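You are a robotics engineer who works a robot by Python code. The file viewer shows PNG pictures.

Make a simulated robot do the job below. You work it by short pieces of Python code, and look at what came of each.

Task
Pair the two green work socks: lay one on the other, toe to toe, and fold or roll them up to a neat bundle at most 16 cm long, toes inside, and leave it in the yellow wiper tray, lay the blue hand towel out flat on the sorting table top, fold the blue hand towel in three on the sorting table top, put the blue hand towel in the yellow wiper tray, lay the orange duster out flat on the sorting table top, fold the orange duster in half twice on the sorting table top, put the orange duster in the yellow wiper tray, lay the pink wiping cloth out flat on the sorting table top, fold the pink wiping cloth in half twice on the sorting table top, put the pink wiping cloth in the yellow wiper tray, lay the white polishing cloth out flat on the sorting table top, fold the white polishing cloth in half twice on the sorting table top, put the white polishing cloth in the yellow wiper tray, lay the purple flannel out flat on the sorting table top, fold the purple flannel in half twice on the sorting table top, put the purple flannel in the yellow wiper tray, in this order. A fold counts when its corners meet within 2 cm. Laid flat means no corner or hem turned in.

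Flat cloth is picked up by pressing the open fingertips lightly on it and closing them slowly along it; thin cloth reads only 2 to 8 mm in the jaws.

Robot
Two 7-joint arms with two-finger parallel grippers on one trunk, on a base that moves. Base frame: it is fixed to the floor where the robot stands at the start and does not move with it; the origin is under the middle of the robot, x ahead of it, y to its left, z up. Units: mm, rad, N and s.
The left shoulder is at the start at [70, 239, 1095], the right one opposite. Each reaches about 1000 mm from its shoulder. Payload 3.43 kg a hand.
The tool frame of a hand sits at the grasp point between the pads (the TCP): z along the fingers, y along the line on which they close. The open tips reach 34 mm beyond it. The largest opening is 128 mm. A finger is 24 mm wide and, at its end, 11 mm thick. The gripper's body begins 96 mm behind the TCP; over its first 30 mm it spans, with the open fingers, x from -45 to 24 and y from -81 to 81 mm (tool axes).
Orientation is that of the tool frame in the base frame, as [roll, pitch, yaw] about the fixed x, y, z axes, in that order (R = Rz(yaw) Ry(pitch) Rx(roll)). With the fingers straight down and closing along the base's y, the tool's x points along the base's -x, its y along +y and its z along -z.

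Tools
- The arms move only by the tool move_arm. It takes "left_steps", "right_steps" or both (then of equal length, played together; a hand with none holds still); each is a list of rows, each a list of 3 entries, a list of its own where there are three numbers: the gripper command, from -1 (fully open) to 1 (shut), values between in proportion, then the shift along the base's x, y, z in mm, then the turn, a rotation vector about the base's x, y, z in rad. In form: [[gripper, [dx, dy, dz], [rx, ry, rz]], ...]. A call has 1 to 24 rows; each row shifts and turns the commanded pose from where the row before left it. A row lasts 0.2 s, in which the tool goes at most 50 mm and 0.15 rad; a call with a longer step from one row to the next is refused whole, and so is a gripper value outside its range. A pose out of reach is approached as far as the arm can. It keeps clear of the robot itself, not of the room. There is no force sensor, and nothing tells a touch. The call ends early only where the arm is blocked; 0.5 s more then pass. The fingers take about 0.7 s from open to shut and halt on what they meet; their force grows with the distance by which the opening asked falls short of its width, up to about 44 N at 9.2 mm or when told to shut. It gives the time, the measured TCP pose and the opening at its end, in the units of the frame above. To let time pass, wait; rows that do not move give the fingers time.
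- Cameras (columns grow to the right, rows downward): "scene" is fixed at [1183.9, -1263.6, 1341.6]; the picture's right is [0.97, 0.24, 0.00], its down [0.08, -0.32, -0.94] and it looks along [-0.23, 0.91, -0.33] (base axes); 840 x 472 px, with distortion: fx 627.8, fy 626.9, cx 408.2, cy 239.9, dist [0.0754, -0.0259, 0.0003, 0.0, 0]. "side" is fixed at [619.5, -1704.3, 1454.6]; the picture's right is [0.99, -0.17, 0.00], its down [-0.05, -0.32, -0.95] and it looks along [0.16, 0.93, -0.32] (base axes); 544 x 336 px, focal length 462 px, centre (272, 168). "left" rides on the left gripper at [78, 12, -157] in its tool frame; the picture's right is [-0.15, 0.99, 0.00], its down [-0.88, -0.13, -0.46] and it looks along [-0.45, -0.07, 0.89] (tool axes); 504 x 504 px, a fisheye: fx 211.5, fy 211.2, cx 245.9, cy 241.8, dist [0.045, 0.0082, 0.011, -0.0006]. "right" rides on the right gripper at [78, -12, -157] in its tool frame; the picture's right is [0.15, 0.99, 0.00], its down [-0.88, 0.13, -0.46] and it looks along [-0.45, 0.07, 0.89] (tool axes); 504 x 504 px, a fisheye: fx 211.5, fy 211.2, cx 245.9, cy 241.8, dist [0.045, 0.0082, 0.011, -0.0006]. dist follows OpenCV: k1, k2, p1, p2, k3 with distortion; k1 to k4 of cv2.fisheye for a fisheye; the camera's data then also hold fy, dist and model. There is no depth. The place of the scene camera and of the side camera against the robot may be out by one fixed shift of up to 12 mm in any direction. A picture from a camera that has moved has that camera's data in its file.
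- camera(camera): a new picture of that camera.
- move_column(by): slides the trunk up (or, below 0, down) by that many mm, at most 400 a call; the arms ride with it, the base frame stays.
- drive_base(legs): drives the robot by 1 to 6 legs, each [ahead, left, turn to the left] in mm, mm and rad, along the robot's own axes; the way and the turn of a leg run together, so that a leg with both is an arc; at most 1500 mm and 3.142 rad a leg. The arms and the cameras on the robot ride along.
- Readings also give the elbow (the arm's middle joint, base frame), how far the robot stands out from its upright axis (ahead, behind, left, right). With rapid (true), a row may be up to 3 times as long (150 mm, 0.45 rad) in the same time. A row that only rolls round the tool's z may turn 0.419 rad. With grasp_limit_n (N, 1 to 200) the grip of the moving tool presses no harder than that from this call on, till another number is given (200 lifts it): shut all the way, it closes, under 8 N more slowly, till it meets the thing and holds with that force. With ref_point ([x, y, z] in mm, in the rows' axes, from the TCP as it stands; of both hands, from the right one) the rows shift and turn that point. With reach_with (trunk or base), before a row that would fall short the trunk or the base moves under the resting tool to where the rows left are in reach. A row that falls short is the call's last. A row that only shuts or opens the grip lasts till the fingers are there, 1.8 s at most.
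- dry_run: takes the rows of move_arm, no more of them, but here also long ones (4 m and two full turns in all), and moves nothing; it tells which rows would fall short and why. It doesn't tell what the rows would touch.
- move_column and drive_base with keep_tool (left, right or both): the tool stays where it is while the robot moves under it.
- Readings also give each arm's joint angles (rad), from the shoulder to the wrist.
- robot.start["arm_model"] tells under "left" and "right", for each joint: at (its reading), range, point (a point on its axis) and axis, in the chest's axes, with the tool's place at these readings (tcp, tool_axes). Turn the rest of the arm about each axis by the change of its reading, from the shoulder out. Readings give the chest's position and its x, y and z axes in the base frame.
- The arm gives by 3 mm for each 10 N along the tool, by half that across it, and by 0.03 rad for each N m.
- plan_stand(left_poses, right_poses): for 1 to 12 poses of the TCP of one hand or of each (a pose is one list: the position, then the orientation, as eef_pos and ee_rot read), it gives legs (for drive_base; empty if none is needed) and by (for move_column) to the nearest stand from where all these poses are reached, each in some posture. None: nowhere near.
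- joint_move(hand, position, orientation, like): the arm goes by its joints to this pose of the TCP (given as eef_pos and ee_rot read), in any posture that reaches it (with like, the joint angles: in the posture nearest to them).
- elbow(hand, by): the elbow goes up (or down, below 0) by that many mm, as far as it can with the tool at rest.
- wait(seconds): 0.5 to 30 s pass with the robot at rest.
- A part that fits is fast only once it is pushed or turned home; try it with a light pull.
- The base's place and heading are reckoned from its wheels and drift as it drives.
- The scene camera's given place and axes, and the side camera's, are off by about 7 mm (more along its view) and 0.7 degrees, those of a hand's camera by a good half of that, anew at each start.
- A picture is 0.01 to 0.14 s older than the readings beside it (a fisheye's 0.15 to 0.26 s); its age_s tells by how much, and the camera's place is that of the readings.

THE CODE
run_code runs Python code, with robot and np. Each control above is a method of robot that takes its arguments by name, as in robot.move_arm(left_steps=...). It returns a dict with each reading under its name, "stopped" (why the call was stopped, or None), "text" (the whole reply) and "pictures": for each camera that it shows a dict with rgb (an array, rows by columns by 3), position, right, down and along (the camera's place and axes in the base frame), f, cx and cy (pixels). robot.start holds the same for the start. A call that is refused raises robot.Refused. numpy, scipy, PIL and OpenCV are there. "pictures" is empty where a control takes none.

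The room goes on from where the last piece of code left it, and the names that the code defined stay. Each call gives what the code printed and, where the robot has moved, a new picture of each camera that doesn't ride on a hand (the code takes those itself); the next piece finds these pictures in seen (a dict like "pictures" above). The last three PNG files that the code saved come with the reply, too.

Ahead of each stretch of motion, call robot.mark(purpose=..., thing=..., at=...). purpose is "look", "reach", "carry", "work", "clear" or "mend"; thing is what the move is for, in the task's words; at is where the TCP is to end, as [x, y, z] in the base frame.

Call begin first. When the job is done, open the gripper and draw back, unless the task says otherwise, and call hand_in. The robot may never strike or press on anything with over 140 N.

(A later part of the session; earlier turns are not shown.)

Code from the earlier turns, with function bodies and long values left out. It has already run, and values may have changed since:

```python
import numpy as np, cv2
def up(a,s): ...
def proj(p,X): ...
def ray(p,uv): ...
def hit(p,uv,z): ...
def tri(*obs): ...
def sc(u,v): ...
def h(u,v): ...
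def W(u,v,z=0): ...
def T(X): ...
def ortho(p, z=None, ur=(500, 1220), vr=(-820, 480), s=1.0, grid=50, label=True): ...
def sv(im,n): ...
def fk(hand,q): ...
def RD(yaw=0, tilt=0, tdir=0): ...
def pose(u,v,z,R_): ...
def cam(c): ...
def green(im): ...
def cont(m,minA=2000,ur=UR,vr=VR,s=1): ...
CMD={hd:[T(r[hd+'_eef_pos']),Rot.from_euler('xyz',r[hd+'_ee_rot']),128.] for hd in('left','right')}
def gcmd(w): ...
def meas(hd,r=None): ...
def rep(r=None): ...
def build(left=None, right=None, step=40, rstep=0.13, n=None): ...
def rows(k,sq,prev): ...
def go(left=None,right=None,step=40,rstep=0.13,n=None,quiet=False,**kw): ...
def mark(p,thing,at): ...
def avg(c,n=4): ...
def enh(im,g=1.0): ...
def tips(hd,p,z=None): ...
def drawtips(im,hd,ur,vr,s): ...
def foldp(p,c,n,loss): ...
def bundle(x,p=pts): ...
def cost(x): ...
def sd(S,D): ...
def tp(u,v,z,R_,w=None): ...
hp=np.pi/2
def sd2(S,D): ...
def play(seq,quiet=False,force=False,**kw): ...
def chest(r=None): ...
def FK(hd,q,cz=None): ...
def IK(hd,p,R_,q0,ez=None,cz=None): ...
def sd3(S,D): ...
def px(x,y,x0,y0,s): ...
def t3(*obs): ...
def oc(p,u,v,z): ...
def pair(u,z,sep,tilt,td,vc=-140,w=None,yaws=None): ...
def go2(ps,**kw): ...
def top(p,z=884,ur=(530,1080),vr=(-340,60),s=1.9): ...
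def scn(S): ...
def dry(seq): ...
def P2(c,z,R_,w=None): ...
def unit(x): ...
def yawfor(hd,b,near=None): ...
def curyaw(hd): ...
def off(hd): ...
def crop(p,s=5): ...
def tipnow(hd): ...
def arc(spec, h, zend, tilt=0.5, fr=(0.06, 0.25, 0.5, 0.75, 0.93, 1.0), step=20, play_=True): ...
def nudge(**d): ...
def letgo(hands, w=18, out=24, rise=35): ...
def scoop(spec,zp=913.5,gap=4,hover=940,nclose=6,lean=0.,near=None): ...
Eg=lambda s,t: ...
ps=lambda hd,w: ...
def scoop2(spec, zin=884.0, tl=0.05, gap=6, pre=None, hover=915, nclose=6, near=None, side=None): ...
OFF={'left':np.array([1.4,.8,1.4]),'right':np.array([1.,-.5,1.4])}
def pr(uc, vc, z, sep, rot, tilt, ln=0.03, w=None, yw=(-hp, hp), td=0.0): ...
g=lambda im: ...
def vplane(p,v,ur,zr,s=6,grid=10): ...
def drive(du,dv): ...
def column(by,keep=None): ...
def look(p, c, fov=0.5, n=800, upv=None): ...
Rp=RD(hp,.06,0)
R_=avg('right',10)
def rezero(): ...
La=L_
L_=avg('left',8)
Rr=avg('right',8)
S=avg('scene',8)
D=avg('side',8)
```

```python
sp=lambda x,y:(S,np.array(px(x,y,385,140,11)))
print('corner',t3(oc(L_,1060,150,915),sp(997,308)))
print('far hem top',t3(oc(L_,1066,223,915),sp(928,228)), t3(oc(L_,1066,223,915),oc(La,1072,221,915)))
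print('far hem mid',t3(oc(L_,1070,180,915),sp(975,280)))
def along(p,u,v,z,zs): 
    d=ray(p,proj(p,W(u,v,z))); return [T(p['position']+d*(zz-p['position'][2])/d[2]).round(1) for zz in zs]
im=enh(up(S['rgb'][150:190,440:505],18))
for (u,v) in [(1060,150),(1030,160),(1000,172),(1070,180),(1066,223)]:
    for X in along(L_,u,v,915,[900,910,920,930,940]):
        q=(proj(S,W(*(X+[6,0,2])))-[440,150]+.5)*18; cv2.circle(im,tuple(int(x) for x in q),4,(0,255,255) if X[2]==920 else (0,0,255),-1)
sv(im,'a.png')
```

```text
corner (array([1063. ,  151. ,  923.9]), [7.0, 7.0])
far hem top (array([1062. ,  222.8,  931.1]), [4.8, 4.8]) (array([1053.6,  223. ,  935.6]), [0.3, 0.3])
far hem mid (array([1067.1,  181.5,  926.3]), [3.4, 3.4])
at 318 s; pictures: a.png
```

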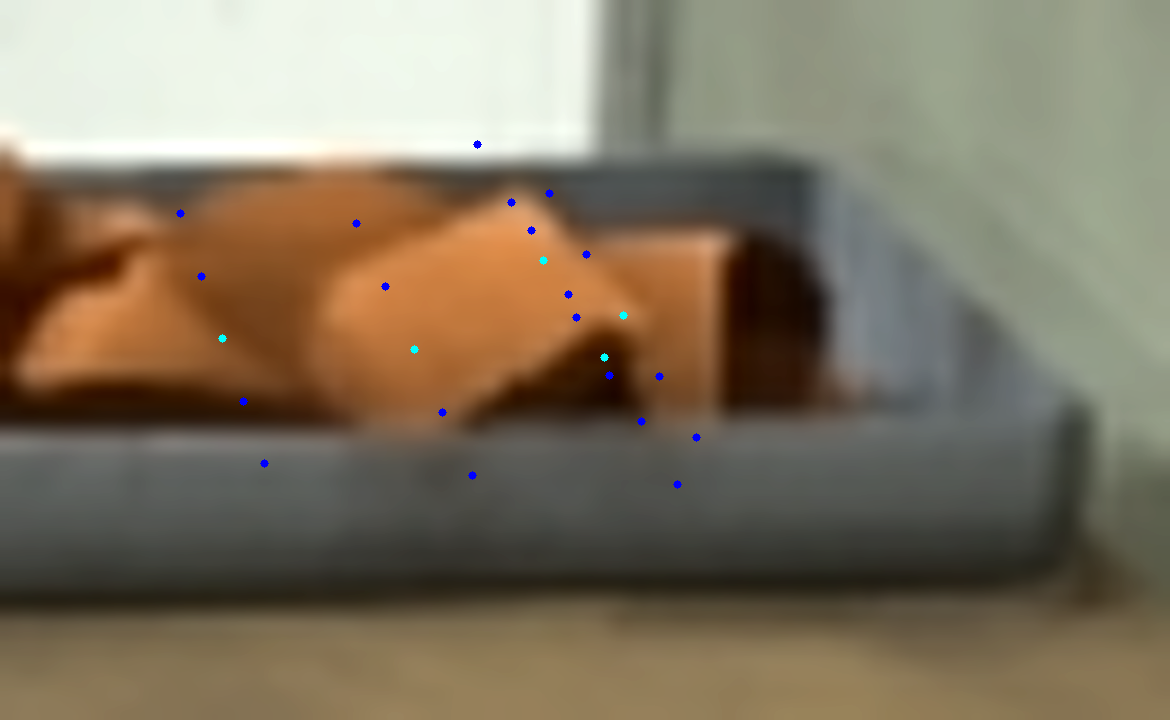

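```python
c=np.array([1055,153.]); b=unit(np.array([-.40,.92])); Rg=RD(np.arctan2(b[1],b[0])-hp,.22,.41)
mark('reach','orange duster',(1036,175,946))
go([P2(c+b*10,950,Rg,42),P2(c+b*10,912.5,Rg)],step=[25,12])
sv(np.hstack([crop(cam('left')),cv2.resize(enh(avg('scene',3)['rgb'][150:190,445:500]),(825,600),interpolation=cv2.INTER_CUBIC)]),'a.png')
```

```text
left [1043.6  158.8  945.1] err [-0.7 -0.5 -0.6] rot 0.003 w 41.9 q [1.44, 0.45, -1.6, 0.91, 1.35, -1.3, 0.91]
right [ 755.  -354.1 1072.5] err [ 0.3 -0.1  0. ] rot 0.000 w 30.9 q [1.54, 0.8, -1.44, 2.09, 1.51, -1.66, -0.33]
t 319.8 stopped None chest z 1274.9
at 320 s; pictures: scene, side, a.png
```

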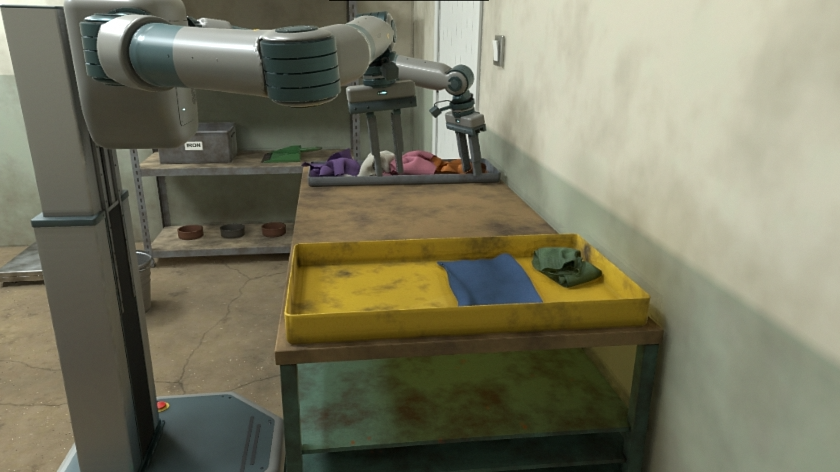

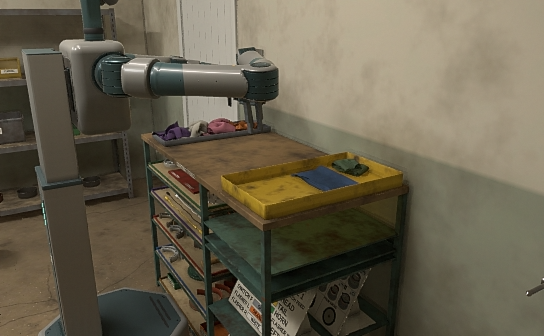

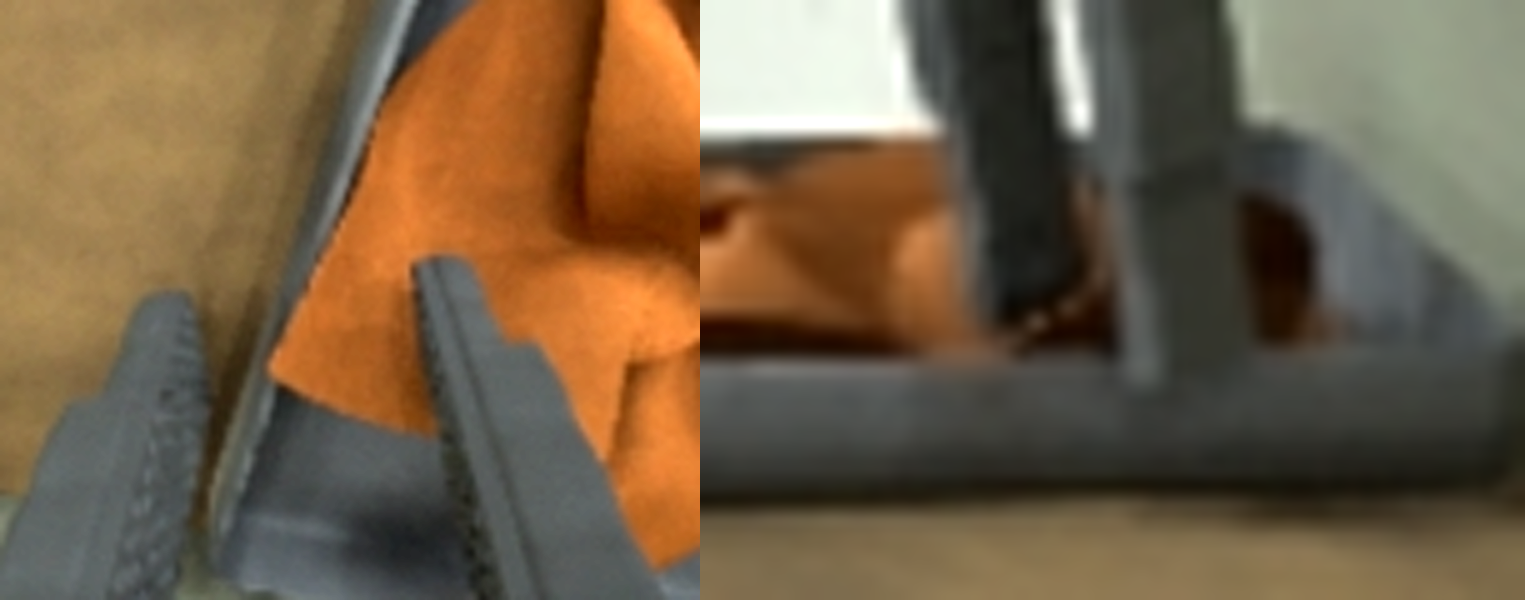

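```python
go([P2(c+b*28,913.5,Rg,0)],n=[6]); a=crop(cam('left'))
mark('carry','orange duster',(1000,190,1130))
g0=c+b*28
go([P2(g0+[5,0],960,Rg),P2(g0+[0,10],1040,Rg),tp(1020,200,1110,RD(.3,.22,.3))],step=18)
S=avg('scene',3);D=avg('side',3)
sv(np.hstack([a,cv2.resize(cam('left')['rgb'],(600,600))]),'a.png')
sv(np.hstack([enh(up(S['rgb'][70:200,380:520],6)),cv2.resize(enh(D['rgb'][65:145,190:275]),(829,780),interpolation=cv2.INTER_CUBIC)]),'b.png')
```

```text
left [1036.5  174.6  947.7] err [-0.5 -1.1  1. ] rot 0.004 w 1.6 q [1.44, 0.49, -1.59, 0.95, 1.35, -1.3, 0.91]
right [ 754.9 -354.  1072.5] err [0.2 0.  0. ] rot 0.000 w 30.9 q [1.54, 0.8, -1.44, 2.09, 1.51, -1.66, -0.33]
t 321.3 stopped None chest z 1274.9
left [1011.2  196.7 1143.4] err [-1.7 -1.1  0.2] rot 0.003 w 1.6 q [1.7, 0.6, -1.52, 1.1, 1.45, -1.57, 0.8]
right [ 754.7 -353.8 1072.8] err [-0.   0.2  0.3] rot 0.002 w 30.9 q [1.54, 0.8, -1.44, 2.09, 1.51, -1.65, -0.33]
t 324.5 stopped None chest z 1278.6
at 325 s; pictures: scene, side, a.png, b.png
```

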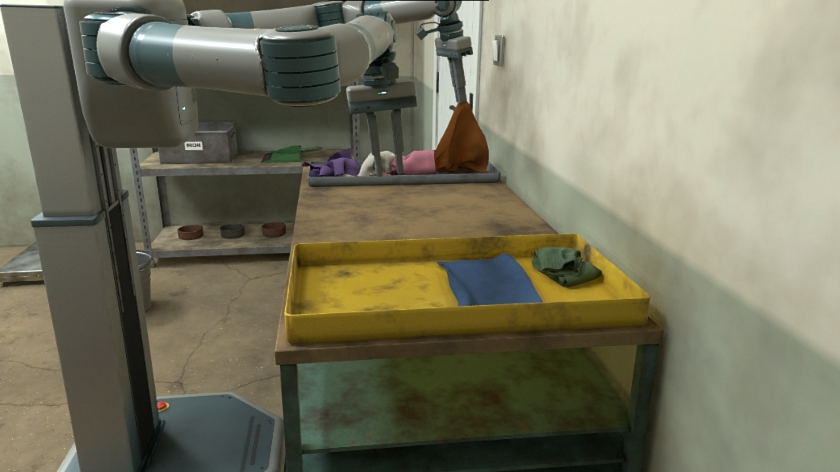

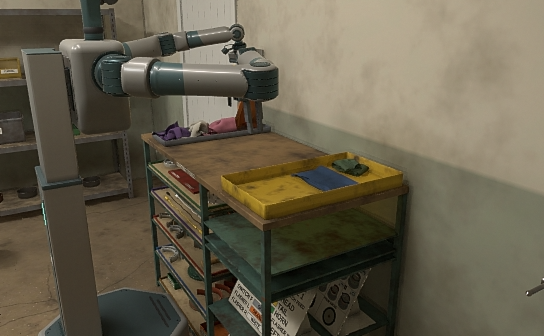

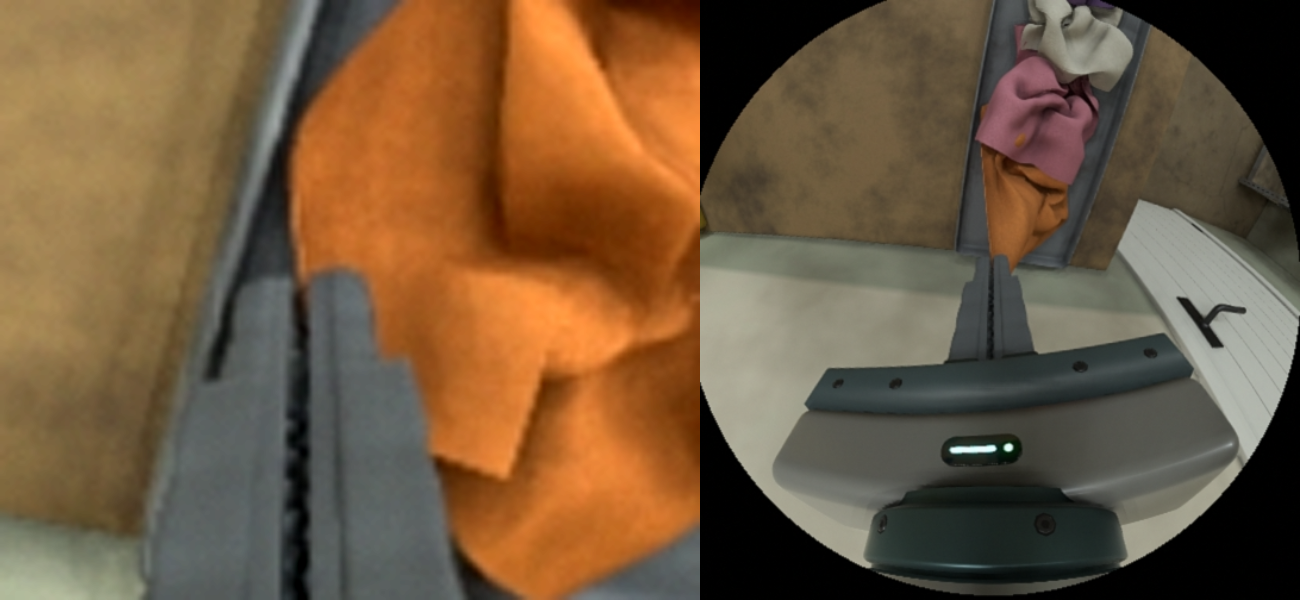

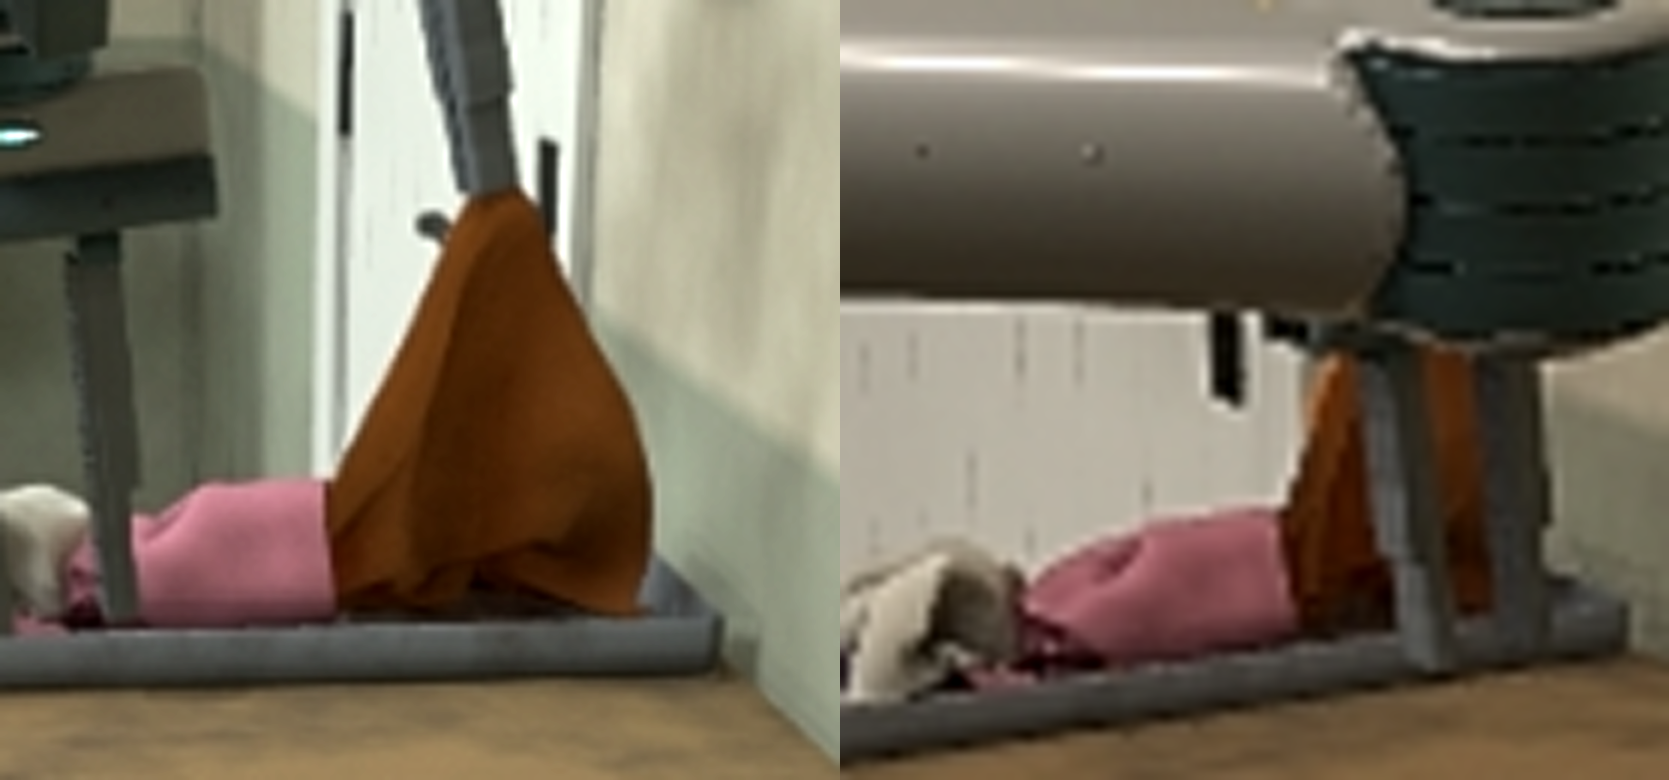

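```python
mark('carry','orange duster',(1011,197,1263))
column(120); rezero()
S=avg('scene',3);D=avg('side',3)
sv(up(cam('left')['rgb'],2),'a.png')
sv(np.hstack([enh(up(S['rgb'][50:200,380:520],6)),cv2.resize(enh(D['rgb'][55:145,190:275]),(850,900),interpolation=cv2.INTER_CUBIC)]),'b.png'); rep()
```

```text
None chest 1398.1
left [1012.5  196.3 1262.7] err [0. 0. 0.] rot 0.000 w 1.6 q [1.7, 0.6, -1.53, 1.1, 1.45, -1.56, 0.8]
right [ 756.  -352.4 1192. ] err [0. 0. 0.] rot 0.000 w 30.9 q [1.54, 0.8, -1.44, 2.09, 1.51, -1.65, -0.33]
t 326.9 stopped None chest z 1398.1
at 327 s; pictures: scene, side, a.png, b.png
```

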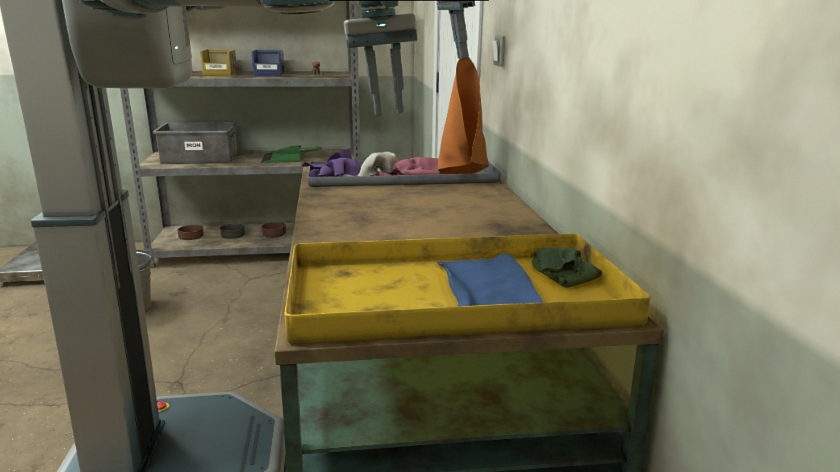

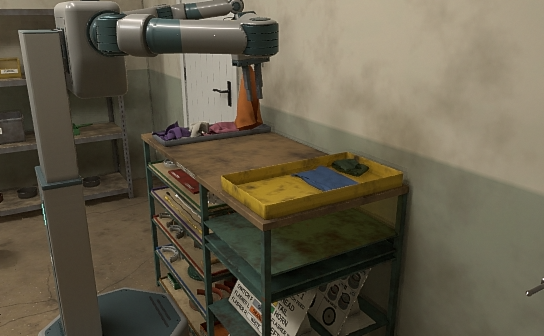

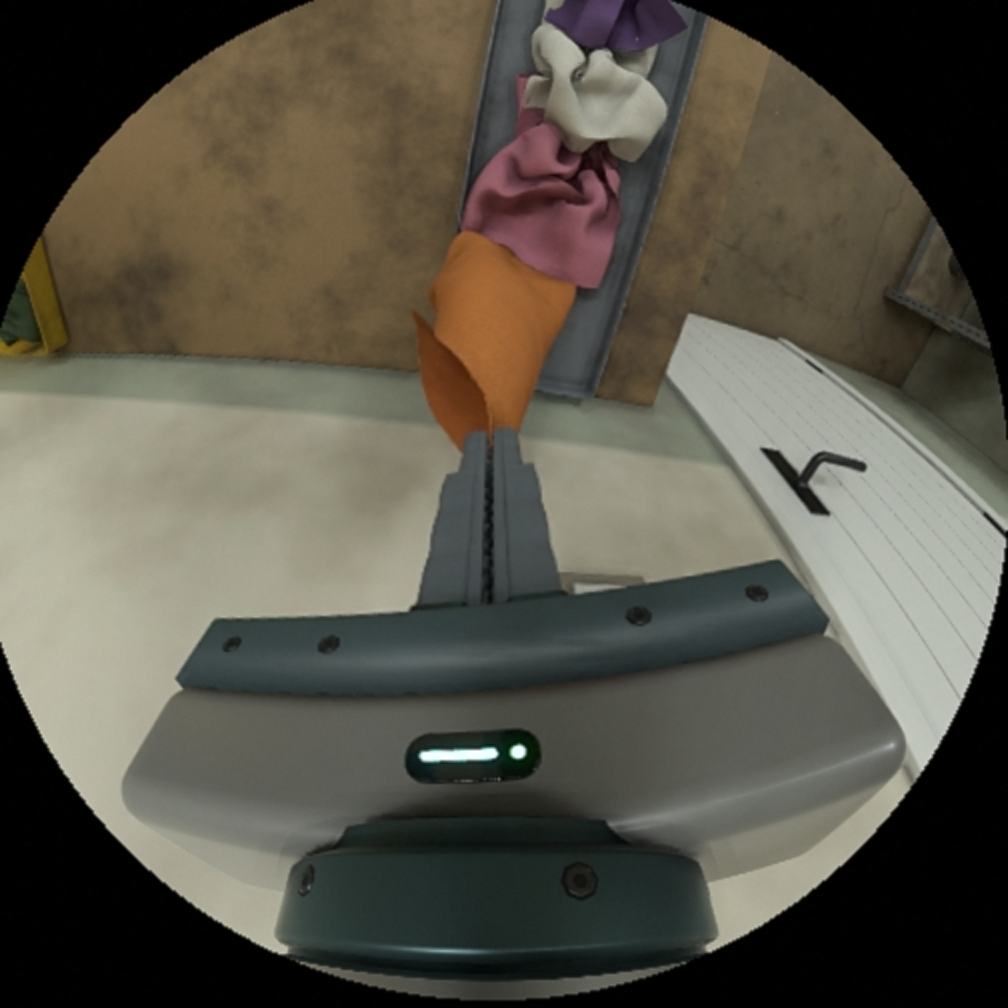

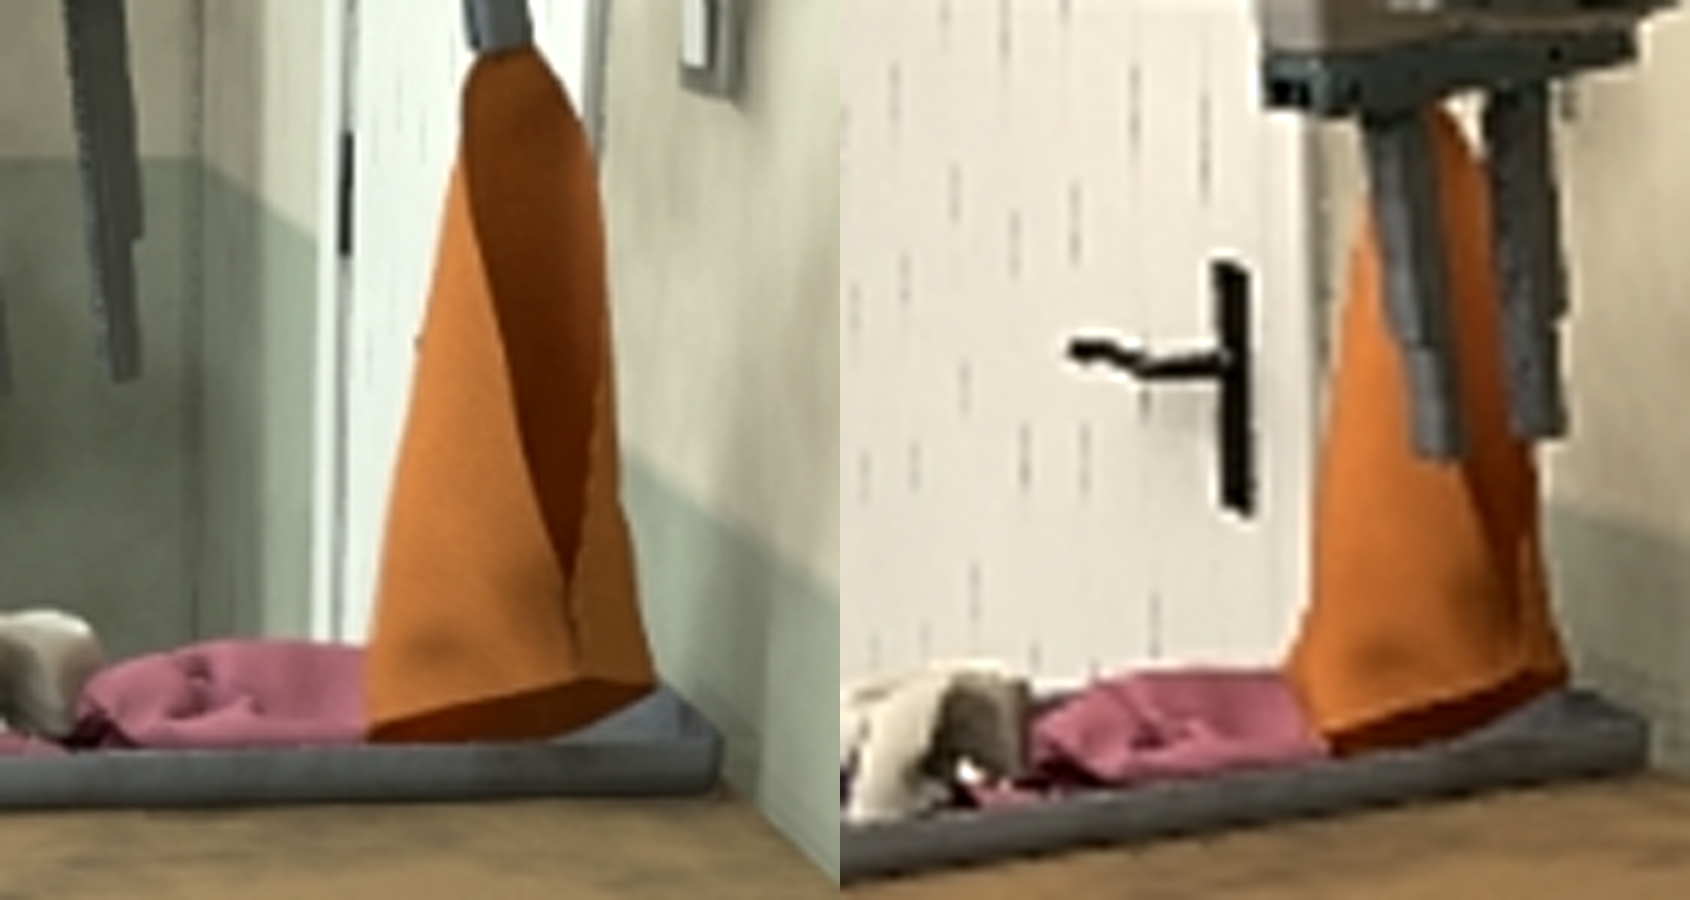

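```python
mark('carry','orange duster',(915,-265,1350))
go([tp(990,170,1330,RD(.35,.35,.2)),tp(940,-60,1335,RD(.55,.38,-.4)),tp(925,-265,1325,RD(.75,.38,-.785))],
   [tp(740,-400,1140,RD(1.7,.1,0)),tp(700,-480,1120,RD(2.0,.1,0)),tp(670,-540,1100,RD(2.3,.1,0))],step=[25,35,30])
robot.wait(seconds=.7)
S=avg('scene',3);D=avg('side',3)
sv(np.hstack([cam('left')['rgb'],cam('right')['rgb']]),'a.png')
sv(np.hstack([enh(up(S['rgb'][20:250,370:540],4)),cv2.resize(enh(D['rgb'][45:185,230:340]),(723,920),interpolation=cv2.INTER_CUBIC)]),'b.png')
```

```text
left [ 917.9 -256.7 1359. ] err [ 1.8 -0.7  2.4] rot 0.003 w 1.5 q [1.78, 0.07, -1.38, 1.23, 1.54, -1.48, 1.93]
right [ 666.1 -542.2 1135.6] err [-0.6 -2.2  1.8] rot 0.007 w 30.9 q [1.44, 1.34, -1.5, 2.26, 1.43, -1.49, -1.37]
t 332.5 stopped None chest z 1395.1
at 334 s; pictures: scene, side, a.png, b.png
```

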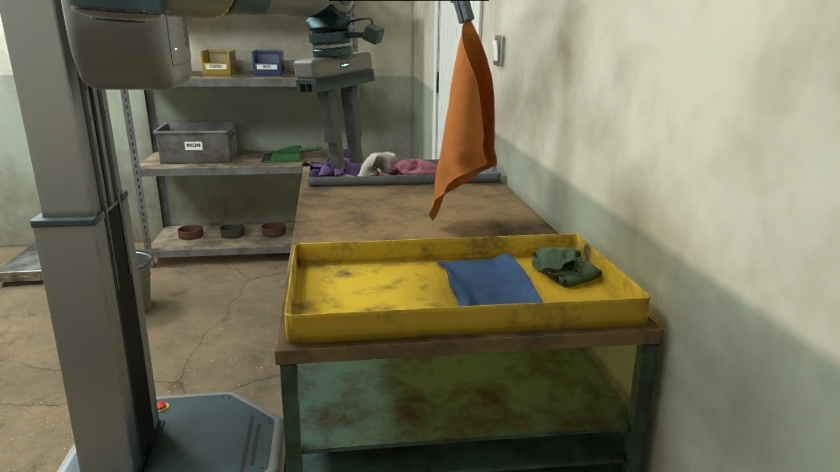

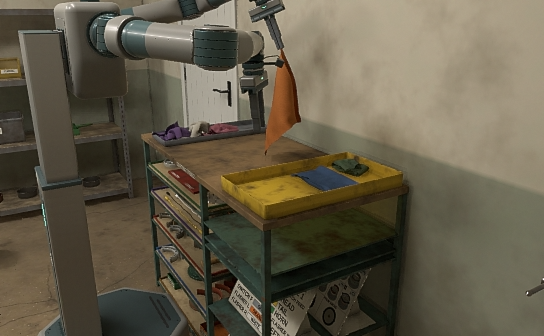

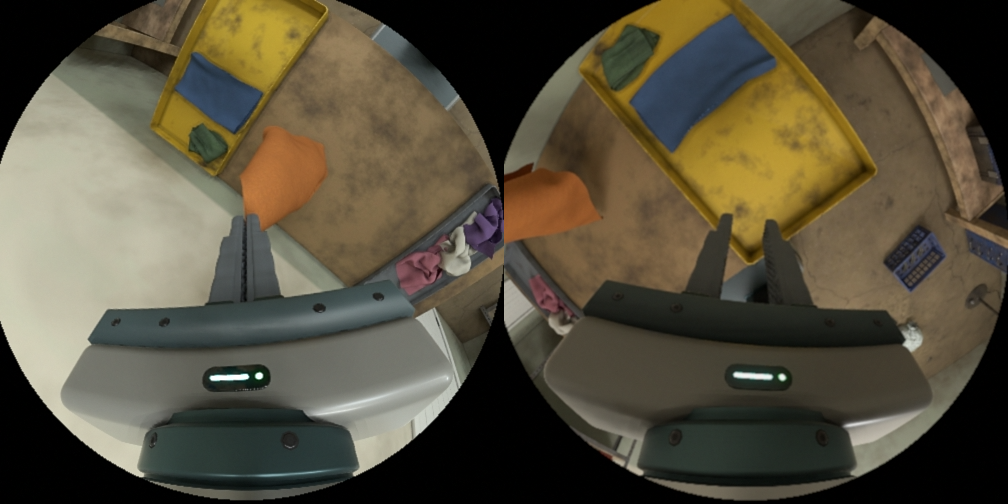

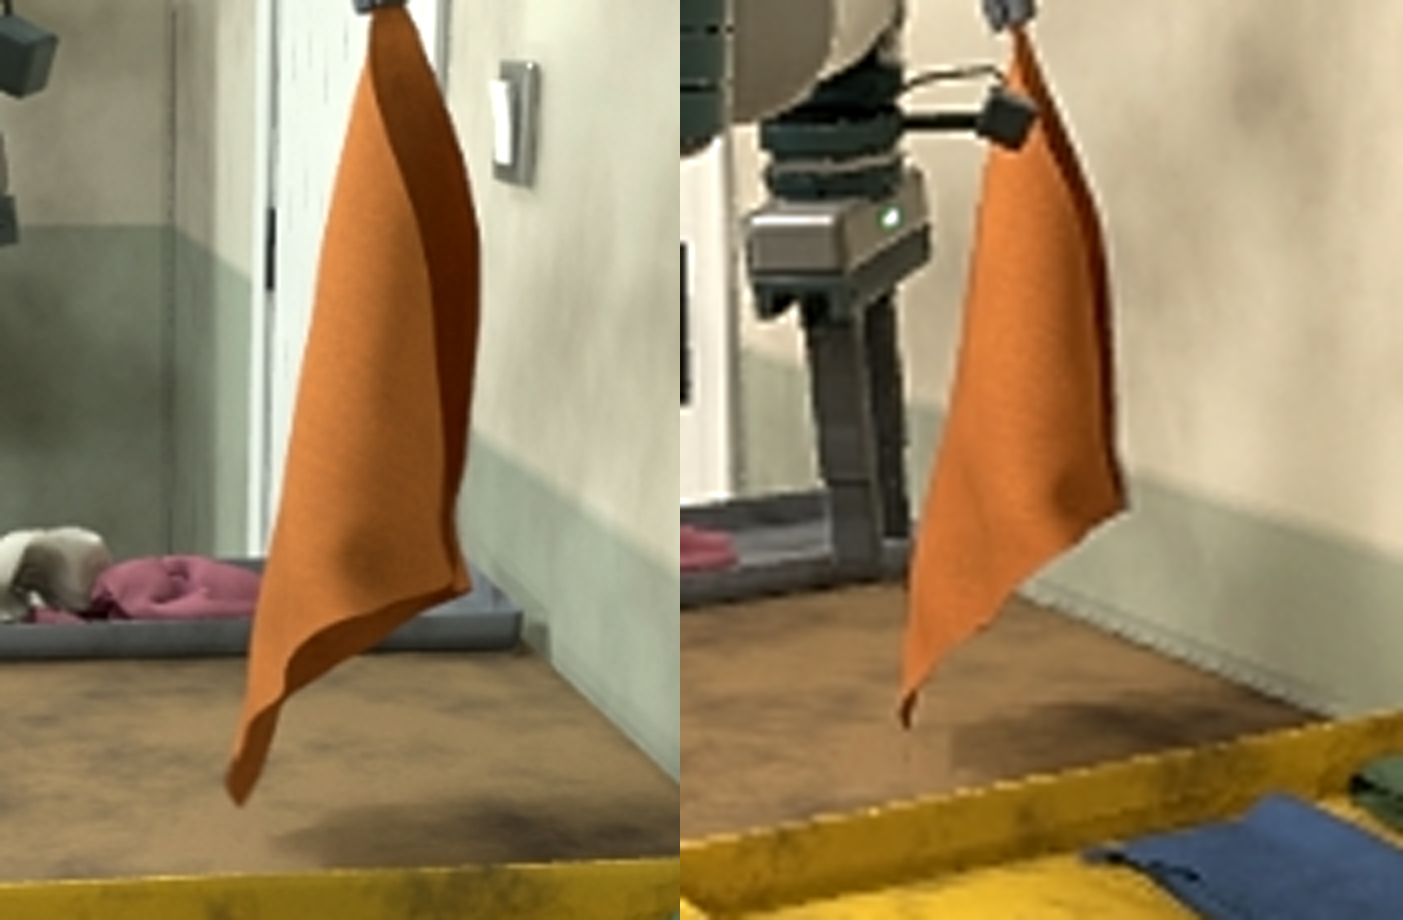

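```python
k=920/140
sp=lambda x,y:(S,np.array(px(x,y,370,20,4))); dp=lambda x,y:(D,np.array(px(x-680,y,230,45,k)))
print('tip',t3(sp(392,8),dp(1015,28)),tipnow('left'))
print('bottom',t3(sp(240,805),dp(906,727)))
print('side',t3(sp(468,590),dp(1127,507)))
R_=cam('right');print('bottom r',t3(sp(240,805),(R_,np.array([603-504,219.]))))
```

```text
tip (array([ 944.2, -245.6, 1324. ]), [5.4, 5.4]) [ 925. -265. 1325.]
bottom (array([ 872.9, -233. ,  894.1]), [0.4, 0.4])
side (array([ 981.6, -315.7, 1037.9]), [0.4, 0.4])
bottom r (array([ 870.1, -219.4,  888.5]), [5.4, 5.4])
at 338 s; pictures: none, as the robot has not moved
```

```python
mark('work','orange duster',(590,60,925))
e=unit(np.array([-1.,1.])); s0=np.array([965,-312.])
Rt=lambda t:RD(.785,t,-.785)
def trail(hd,pts,step=25,**kw): return go(**{hd:[P2(s0+e*s,z,Rt(t)) for s,z,t in pts]},step=step,**kw)
trail('left',[(0,1326,.42),(20,1310,.42),(110,1300,.42),(190,1235,.42),(260,1165,.42)],quiet=True)
S=avg('scene',3);D=avg('side',3)
sv(np.hstack([cam('left')['rgb'],cam('right')['rgb']]),'a.png')
sv(np.hstack([enh(up(S['rgb'][60:250,340:530],4.5)),cv2.resize(enh(D['rgb'][70:185,200:310]),(818,855),interpolation=cv2.INTER_CUBIC)]),'b.png')
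```

```text
at 342 s; pictures: scene, side, a.png, b.png
```

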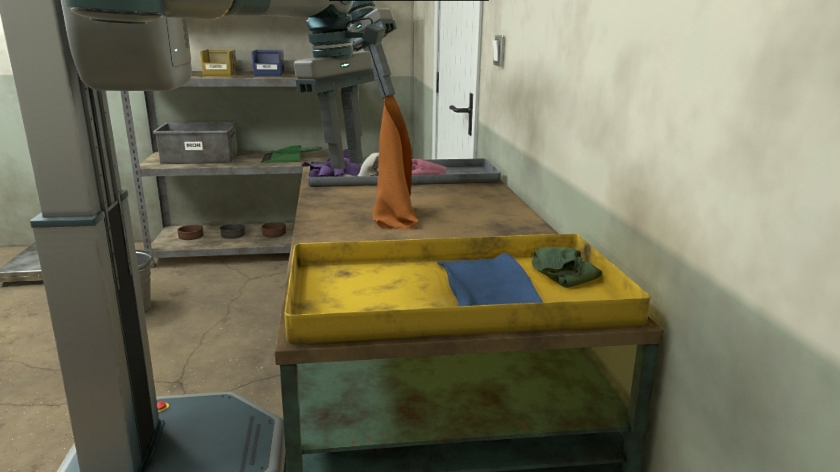

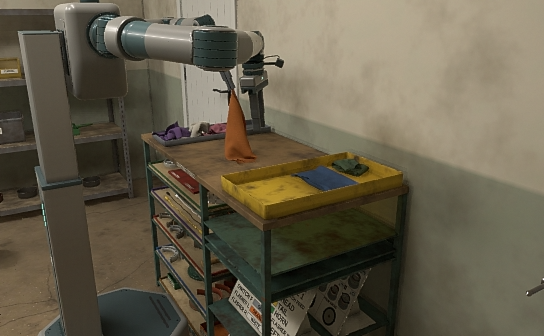

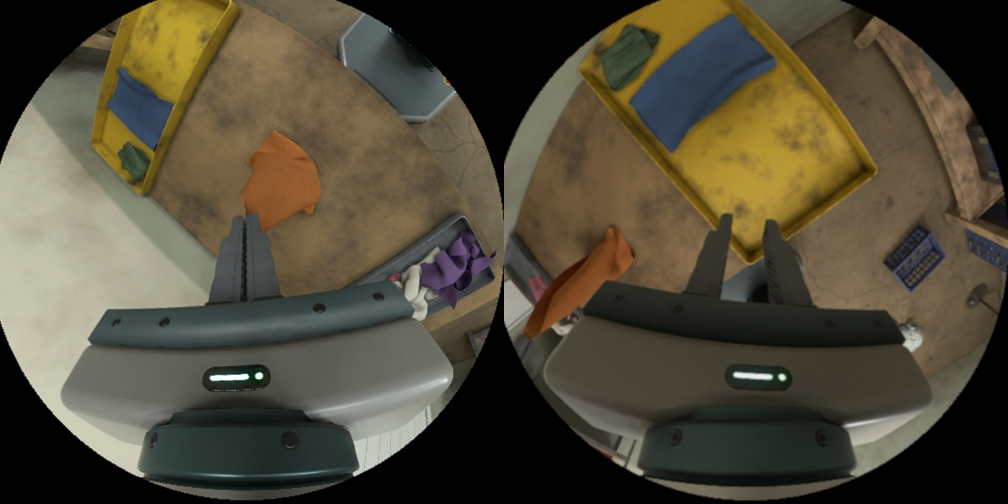

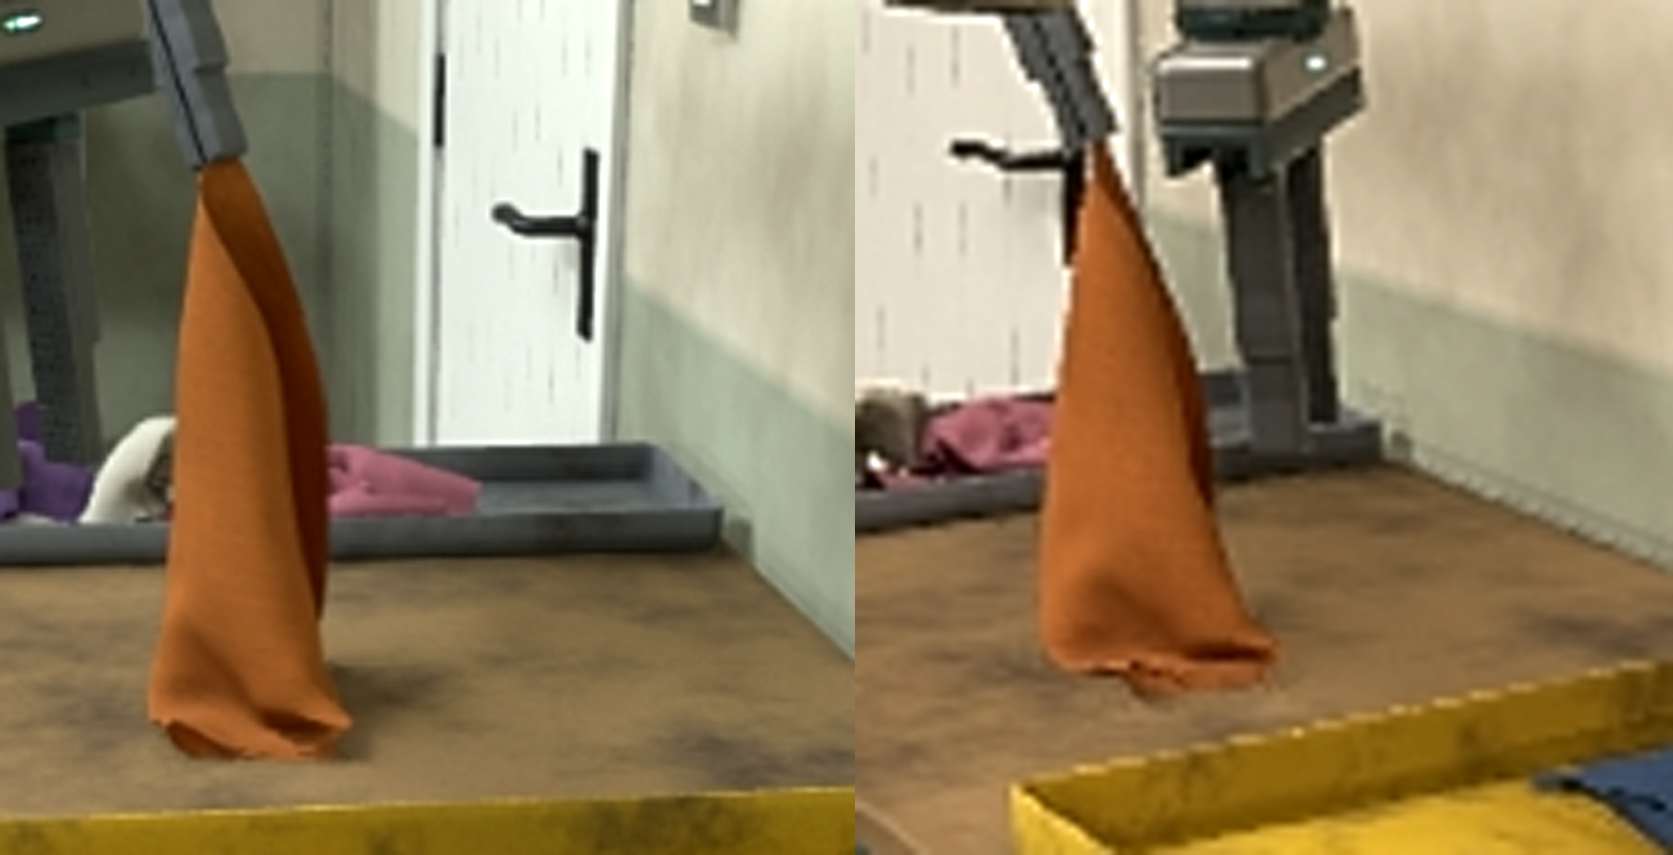

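```python
S=avg('scene',8);D=avg('side',8);L_=avg('left',8);R_=avg('right',8)
sv(np.hstack([top(L_,890,(680,900),(-290,-60),3.6),cv2.resize(look(R_,(790,-170,900),.4,900),(1000,700))[np.minimum(np.arange(792),699)]]),'a.png')
sv(np.hstack([enh(up(S['rgb'][190:235,365:430],13)),cv2.resize(enh(D['rgb'][140:170,218:262]),(858,585),interpolation=cv2.INTER_CUBIC)]),'b.png')
```

```text
at 343 s; pictures: a.png, b.png
```

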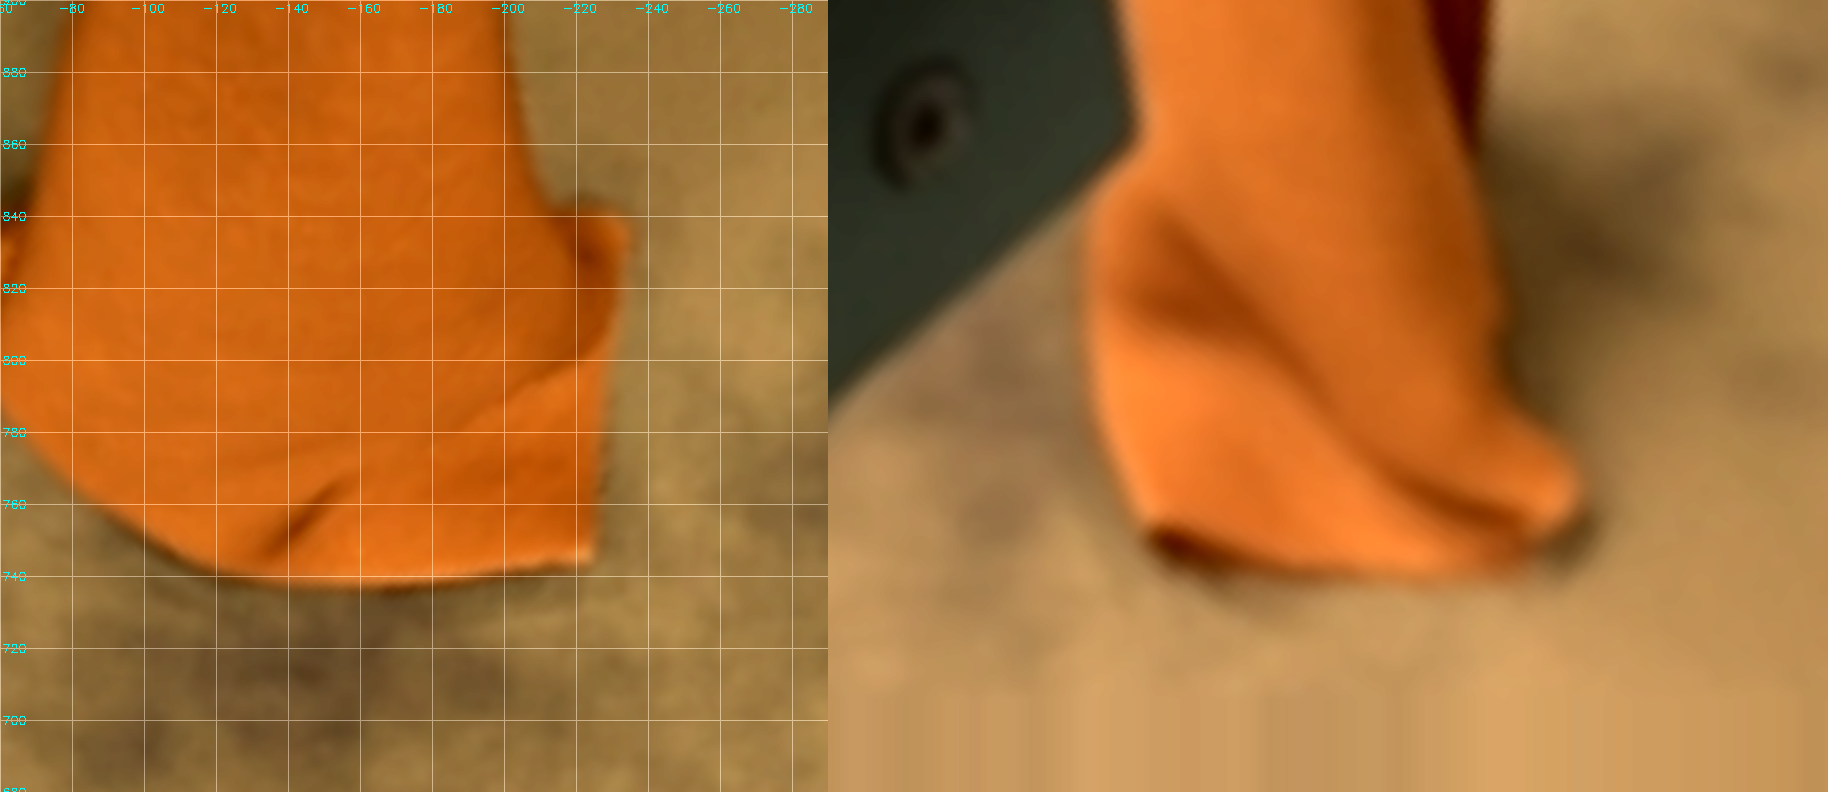

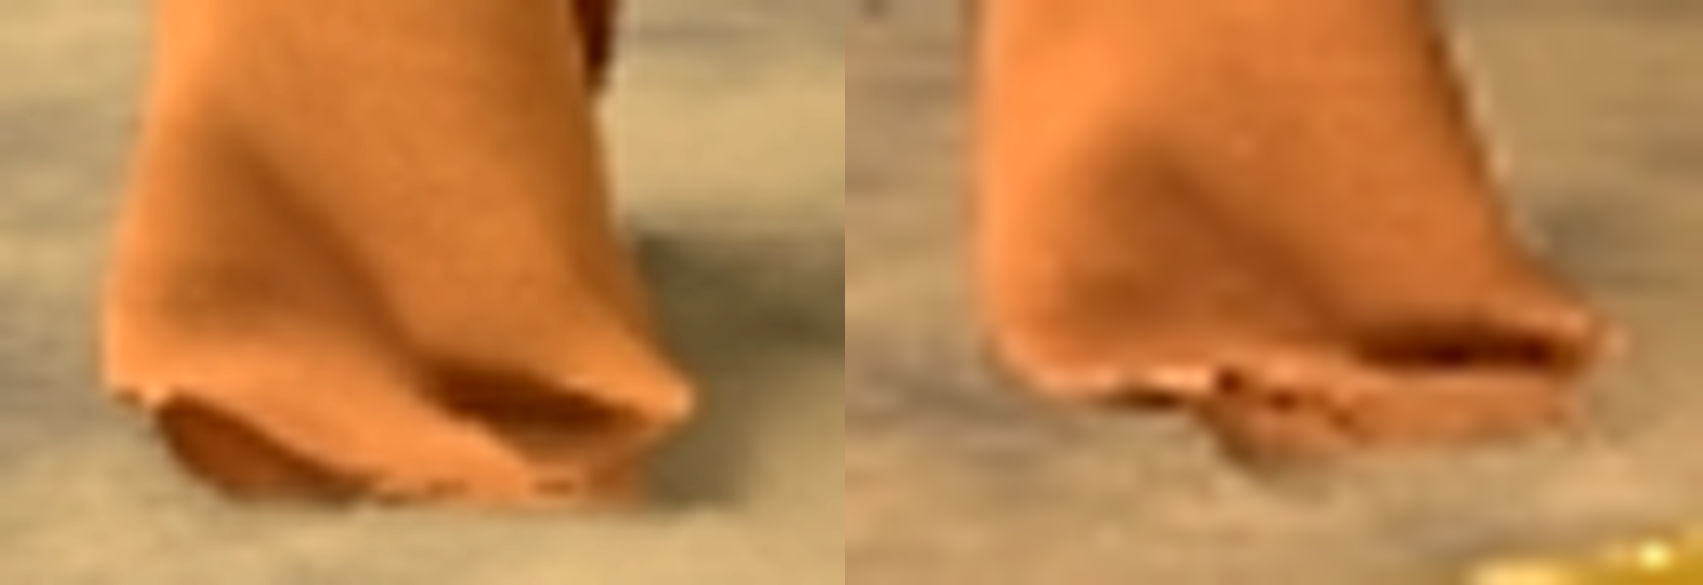

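```python
go([tp(720,-65,1120,Rt(.45)),tp(650,5,1030,Rt(.48)),tp(590,65,950,Rt(.5))],step=25)
S=avg('scene',5);D=avg('side',5);L_=avg('left',5);R_=avg('right',5)
sv(np.hstack([top(L_,890,(540,960),(-320,120),1.9),top(R_,890,(540,960),(-320,120),1.9)]),'a.png')
sv(np.hstack([enh(up(S['rgb'][150:245,300:450],6)),cv2.resize(enh(D['rgb'][110:175,170:270]),(877,570),interpolation=cv2.INTER_CUBIC)]),'b.png')
```

```text
Traceback (most recent call last):
  File "code102", line 1, in <module>
    go([tp(720,-65,1120,Rt(.45)),tp(650,5,1030,Rt(.48)),tp(590,65,950,Rt(.5))],step=25)
    ~~^^^^^^^^^^^^^^^^^^^^^^^^^^^^^^^^^^^^^^^^^^^^^^^^^^^^^^^^^^^^^^^^^^^^^^^^^^^^^^^^^
  File "code6", line 71, in go
    def go(left=None,right=None,step=40,rstep=0.13,n=None,quiet=False,**kw): return play(build(left,right,step,rstep,n),quiet,**kw)
                                                                                    ~~~~^^^^^^^^^^^^^^^^^^^^^^^^^^^^^^^^^^^^^^^^^^^
  File "code34", line 6, in play
    if 'every row is in reach' not in t: raise RuntimeError('dry: '+t)
                                         ^^^^^^^^^^^^^^^^^^^^^^^^^^^^^
RuntimeError: dry: left hand would fall short: row 10, 11, 12, 13, 15 (row 10: joint 4 at its end (1 is at the shoulder); short by 18.0 mm and 0.0 rad; the last pose is in reach with the trunk moved by 50.0 mm; with reach_with the robot looks for a place from which the rows are in reach)
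at 343 s; pictures: scene, side
```

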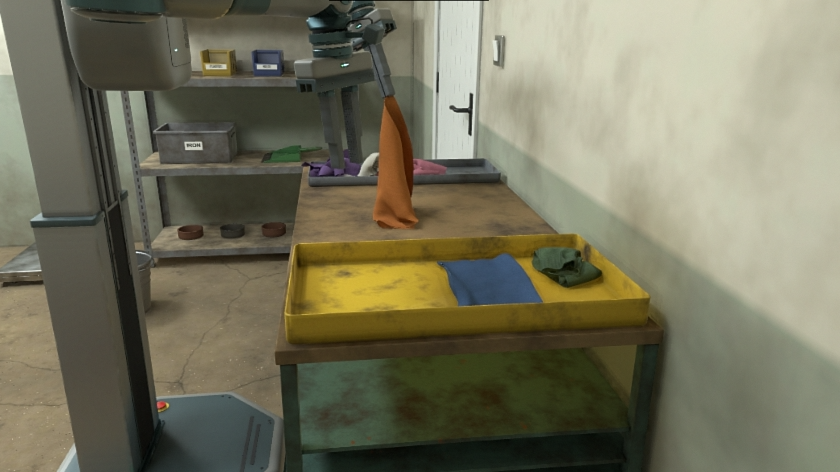

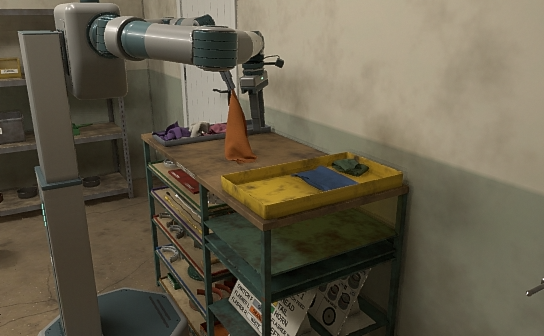

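```python
go([tp(720,-65,1120,Rt(.3)),tp(655,5,1030,Rt(.2)),tp(600,70,945,Rt(.15))],step=25)
S=avg('scene',5);D=avg('side',5);L_=avg('left',5);R_=avg('right',5)
sv(np.hstack([top(L_,890,(540,960),(-320,120),1.9),top(R_,890,(540,960),(-320,120),1.9)]),'a.png')
sv(np.hstack([enh(up(S['rgb'][150:245,300:450],6)),cv2.resize(enh(D['rgb'][110:175,170:270]),(877,570),interpolation=cv2.INTER_CUBIC)]),'b.png')
```

```text
left [596.5  74.1 979.7] err [0.1 0.5 1.1] rot 0.005 w 1.5 q [1.2, 0.94, -1.8, 2.43, 0.9, -1.3, 2.37]
right [ 666.6 -539.9 1135.1] err [0.  0.1 1.3] rot 0.007 w 30.9 q [1.44, 1.34, -1.5, 2.26, 1.43, -1.49, -1.37]
t 346.9 stopped None chest z 1396.4
at 347 s; pictures: scene, side, a.png, b.png
```

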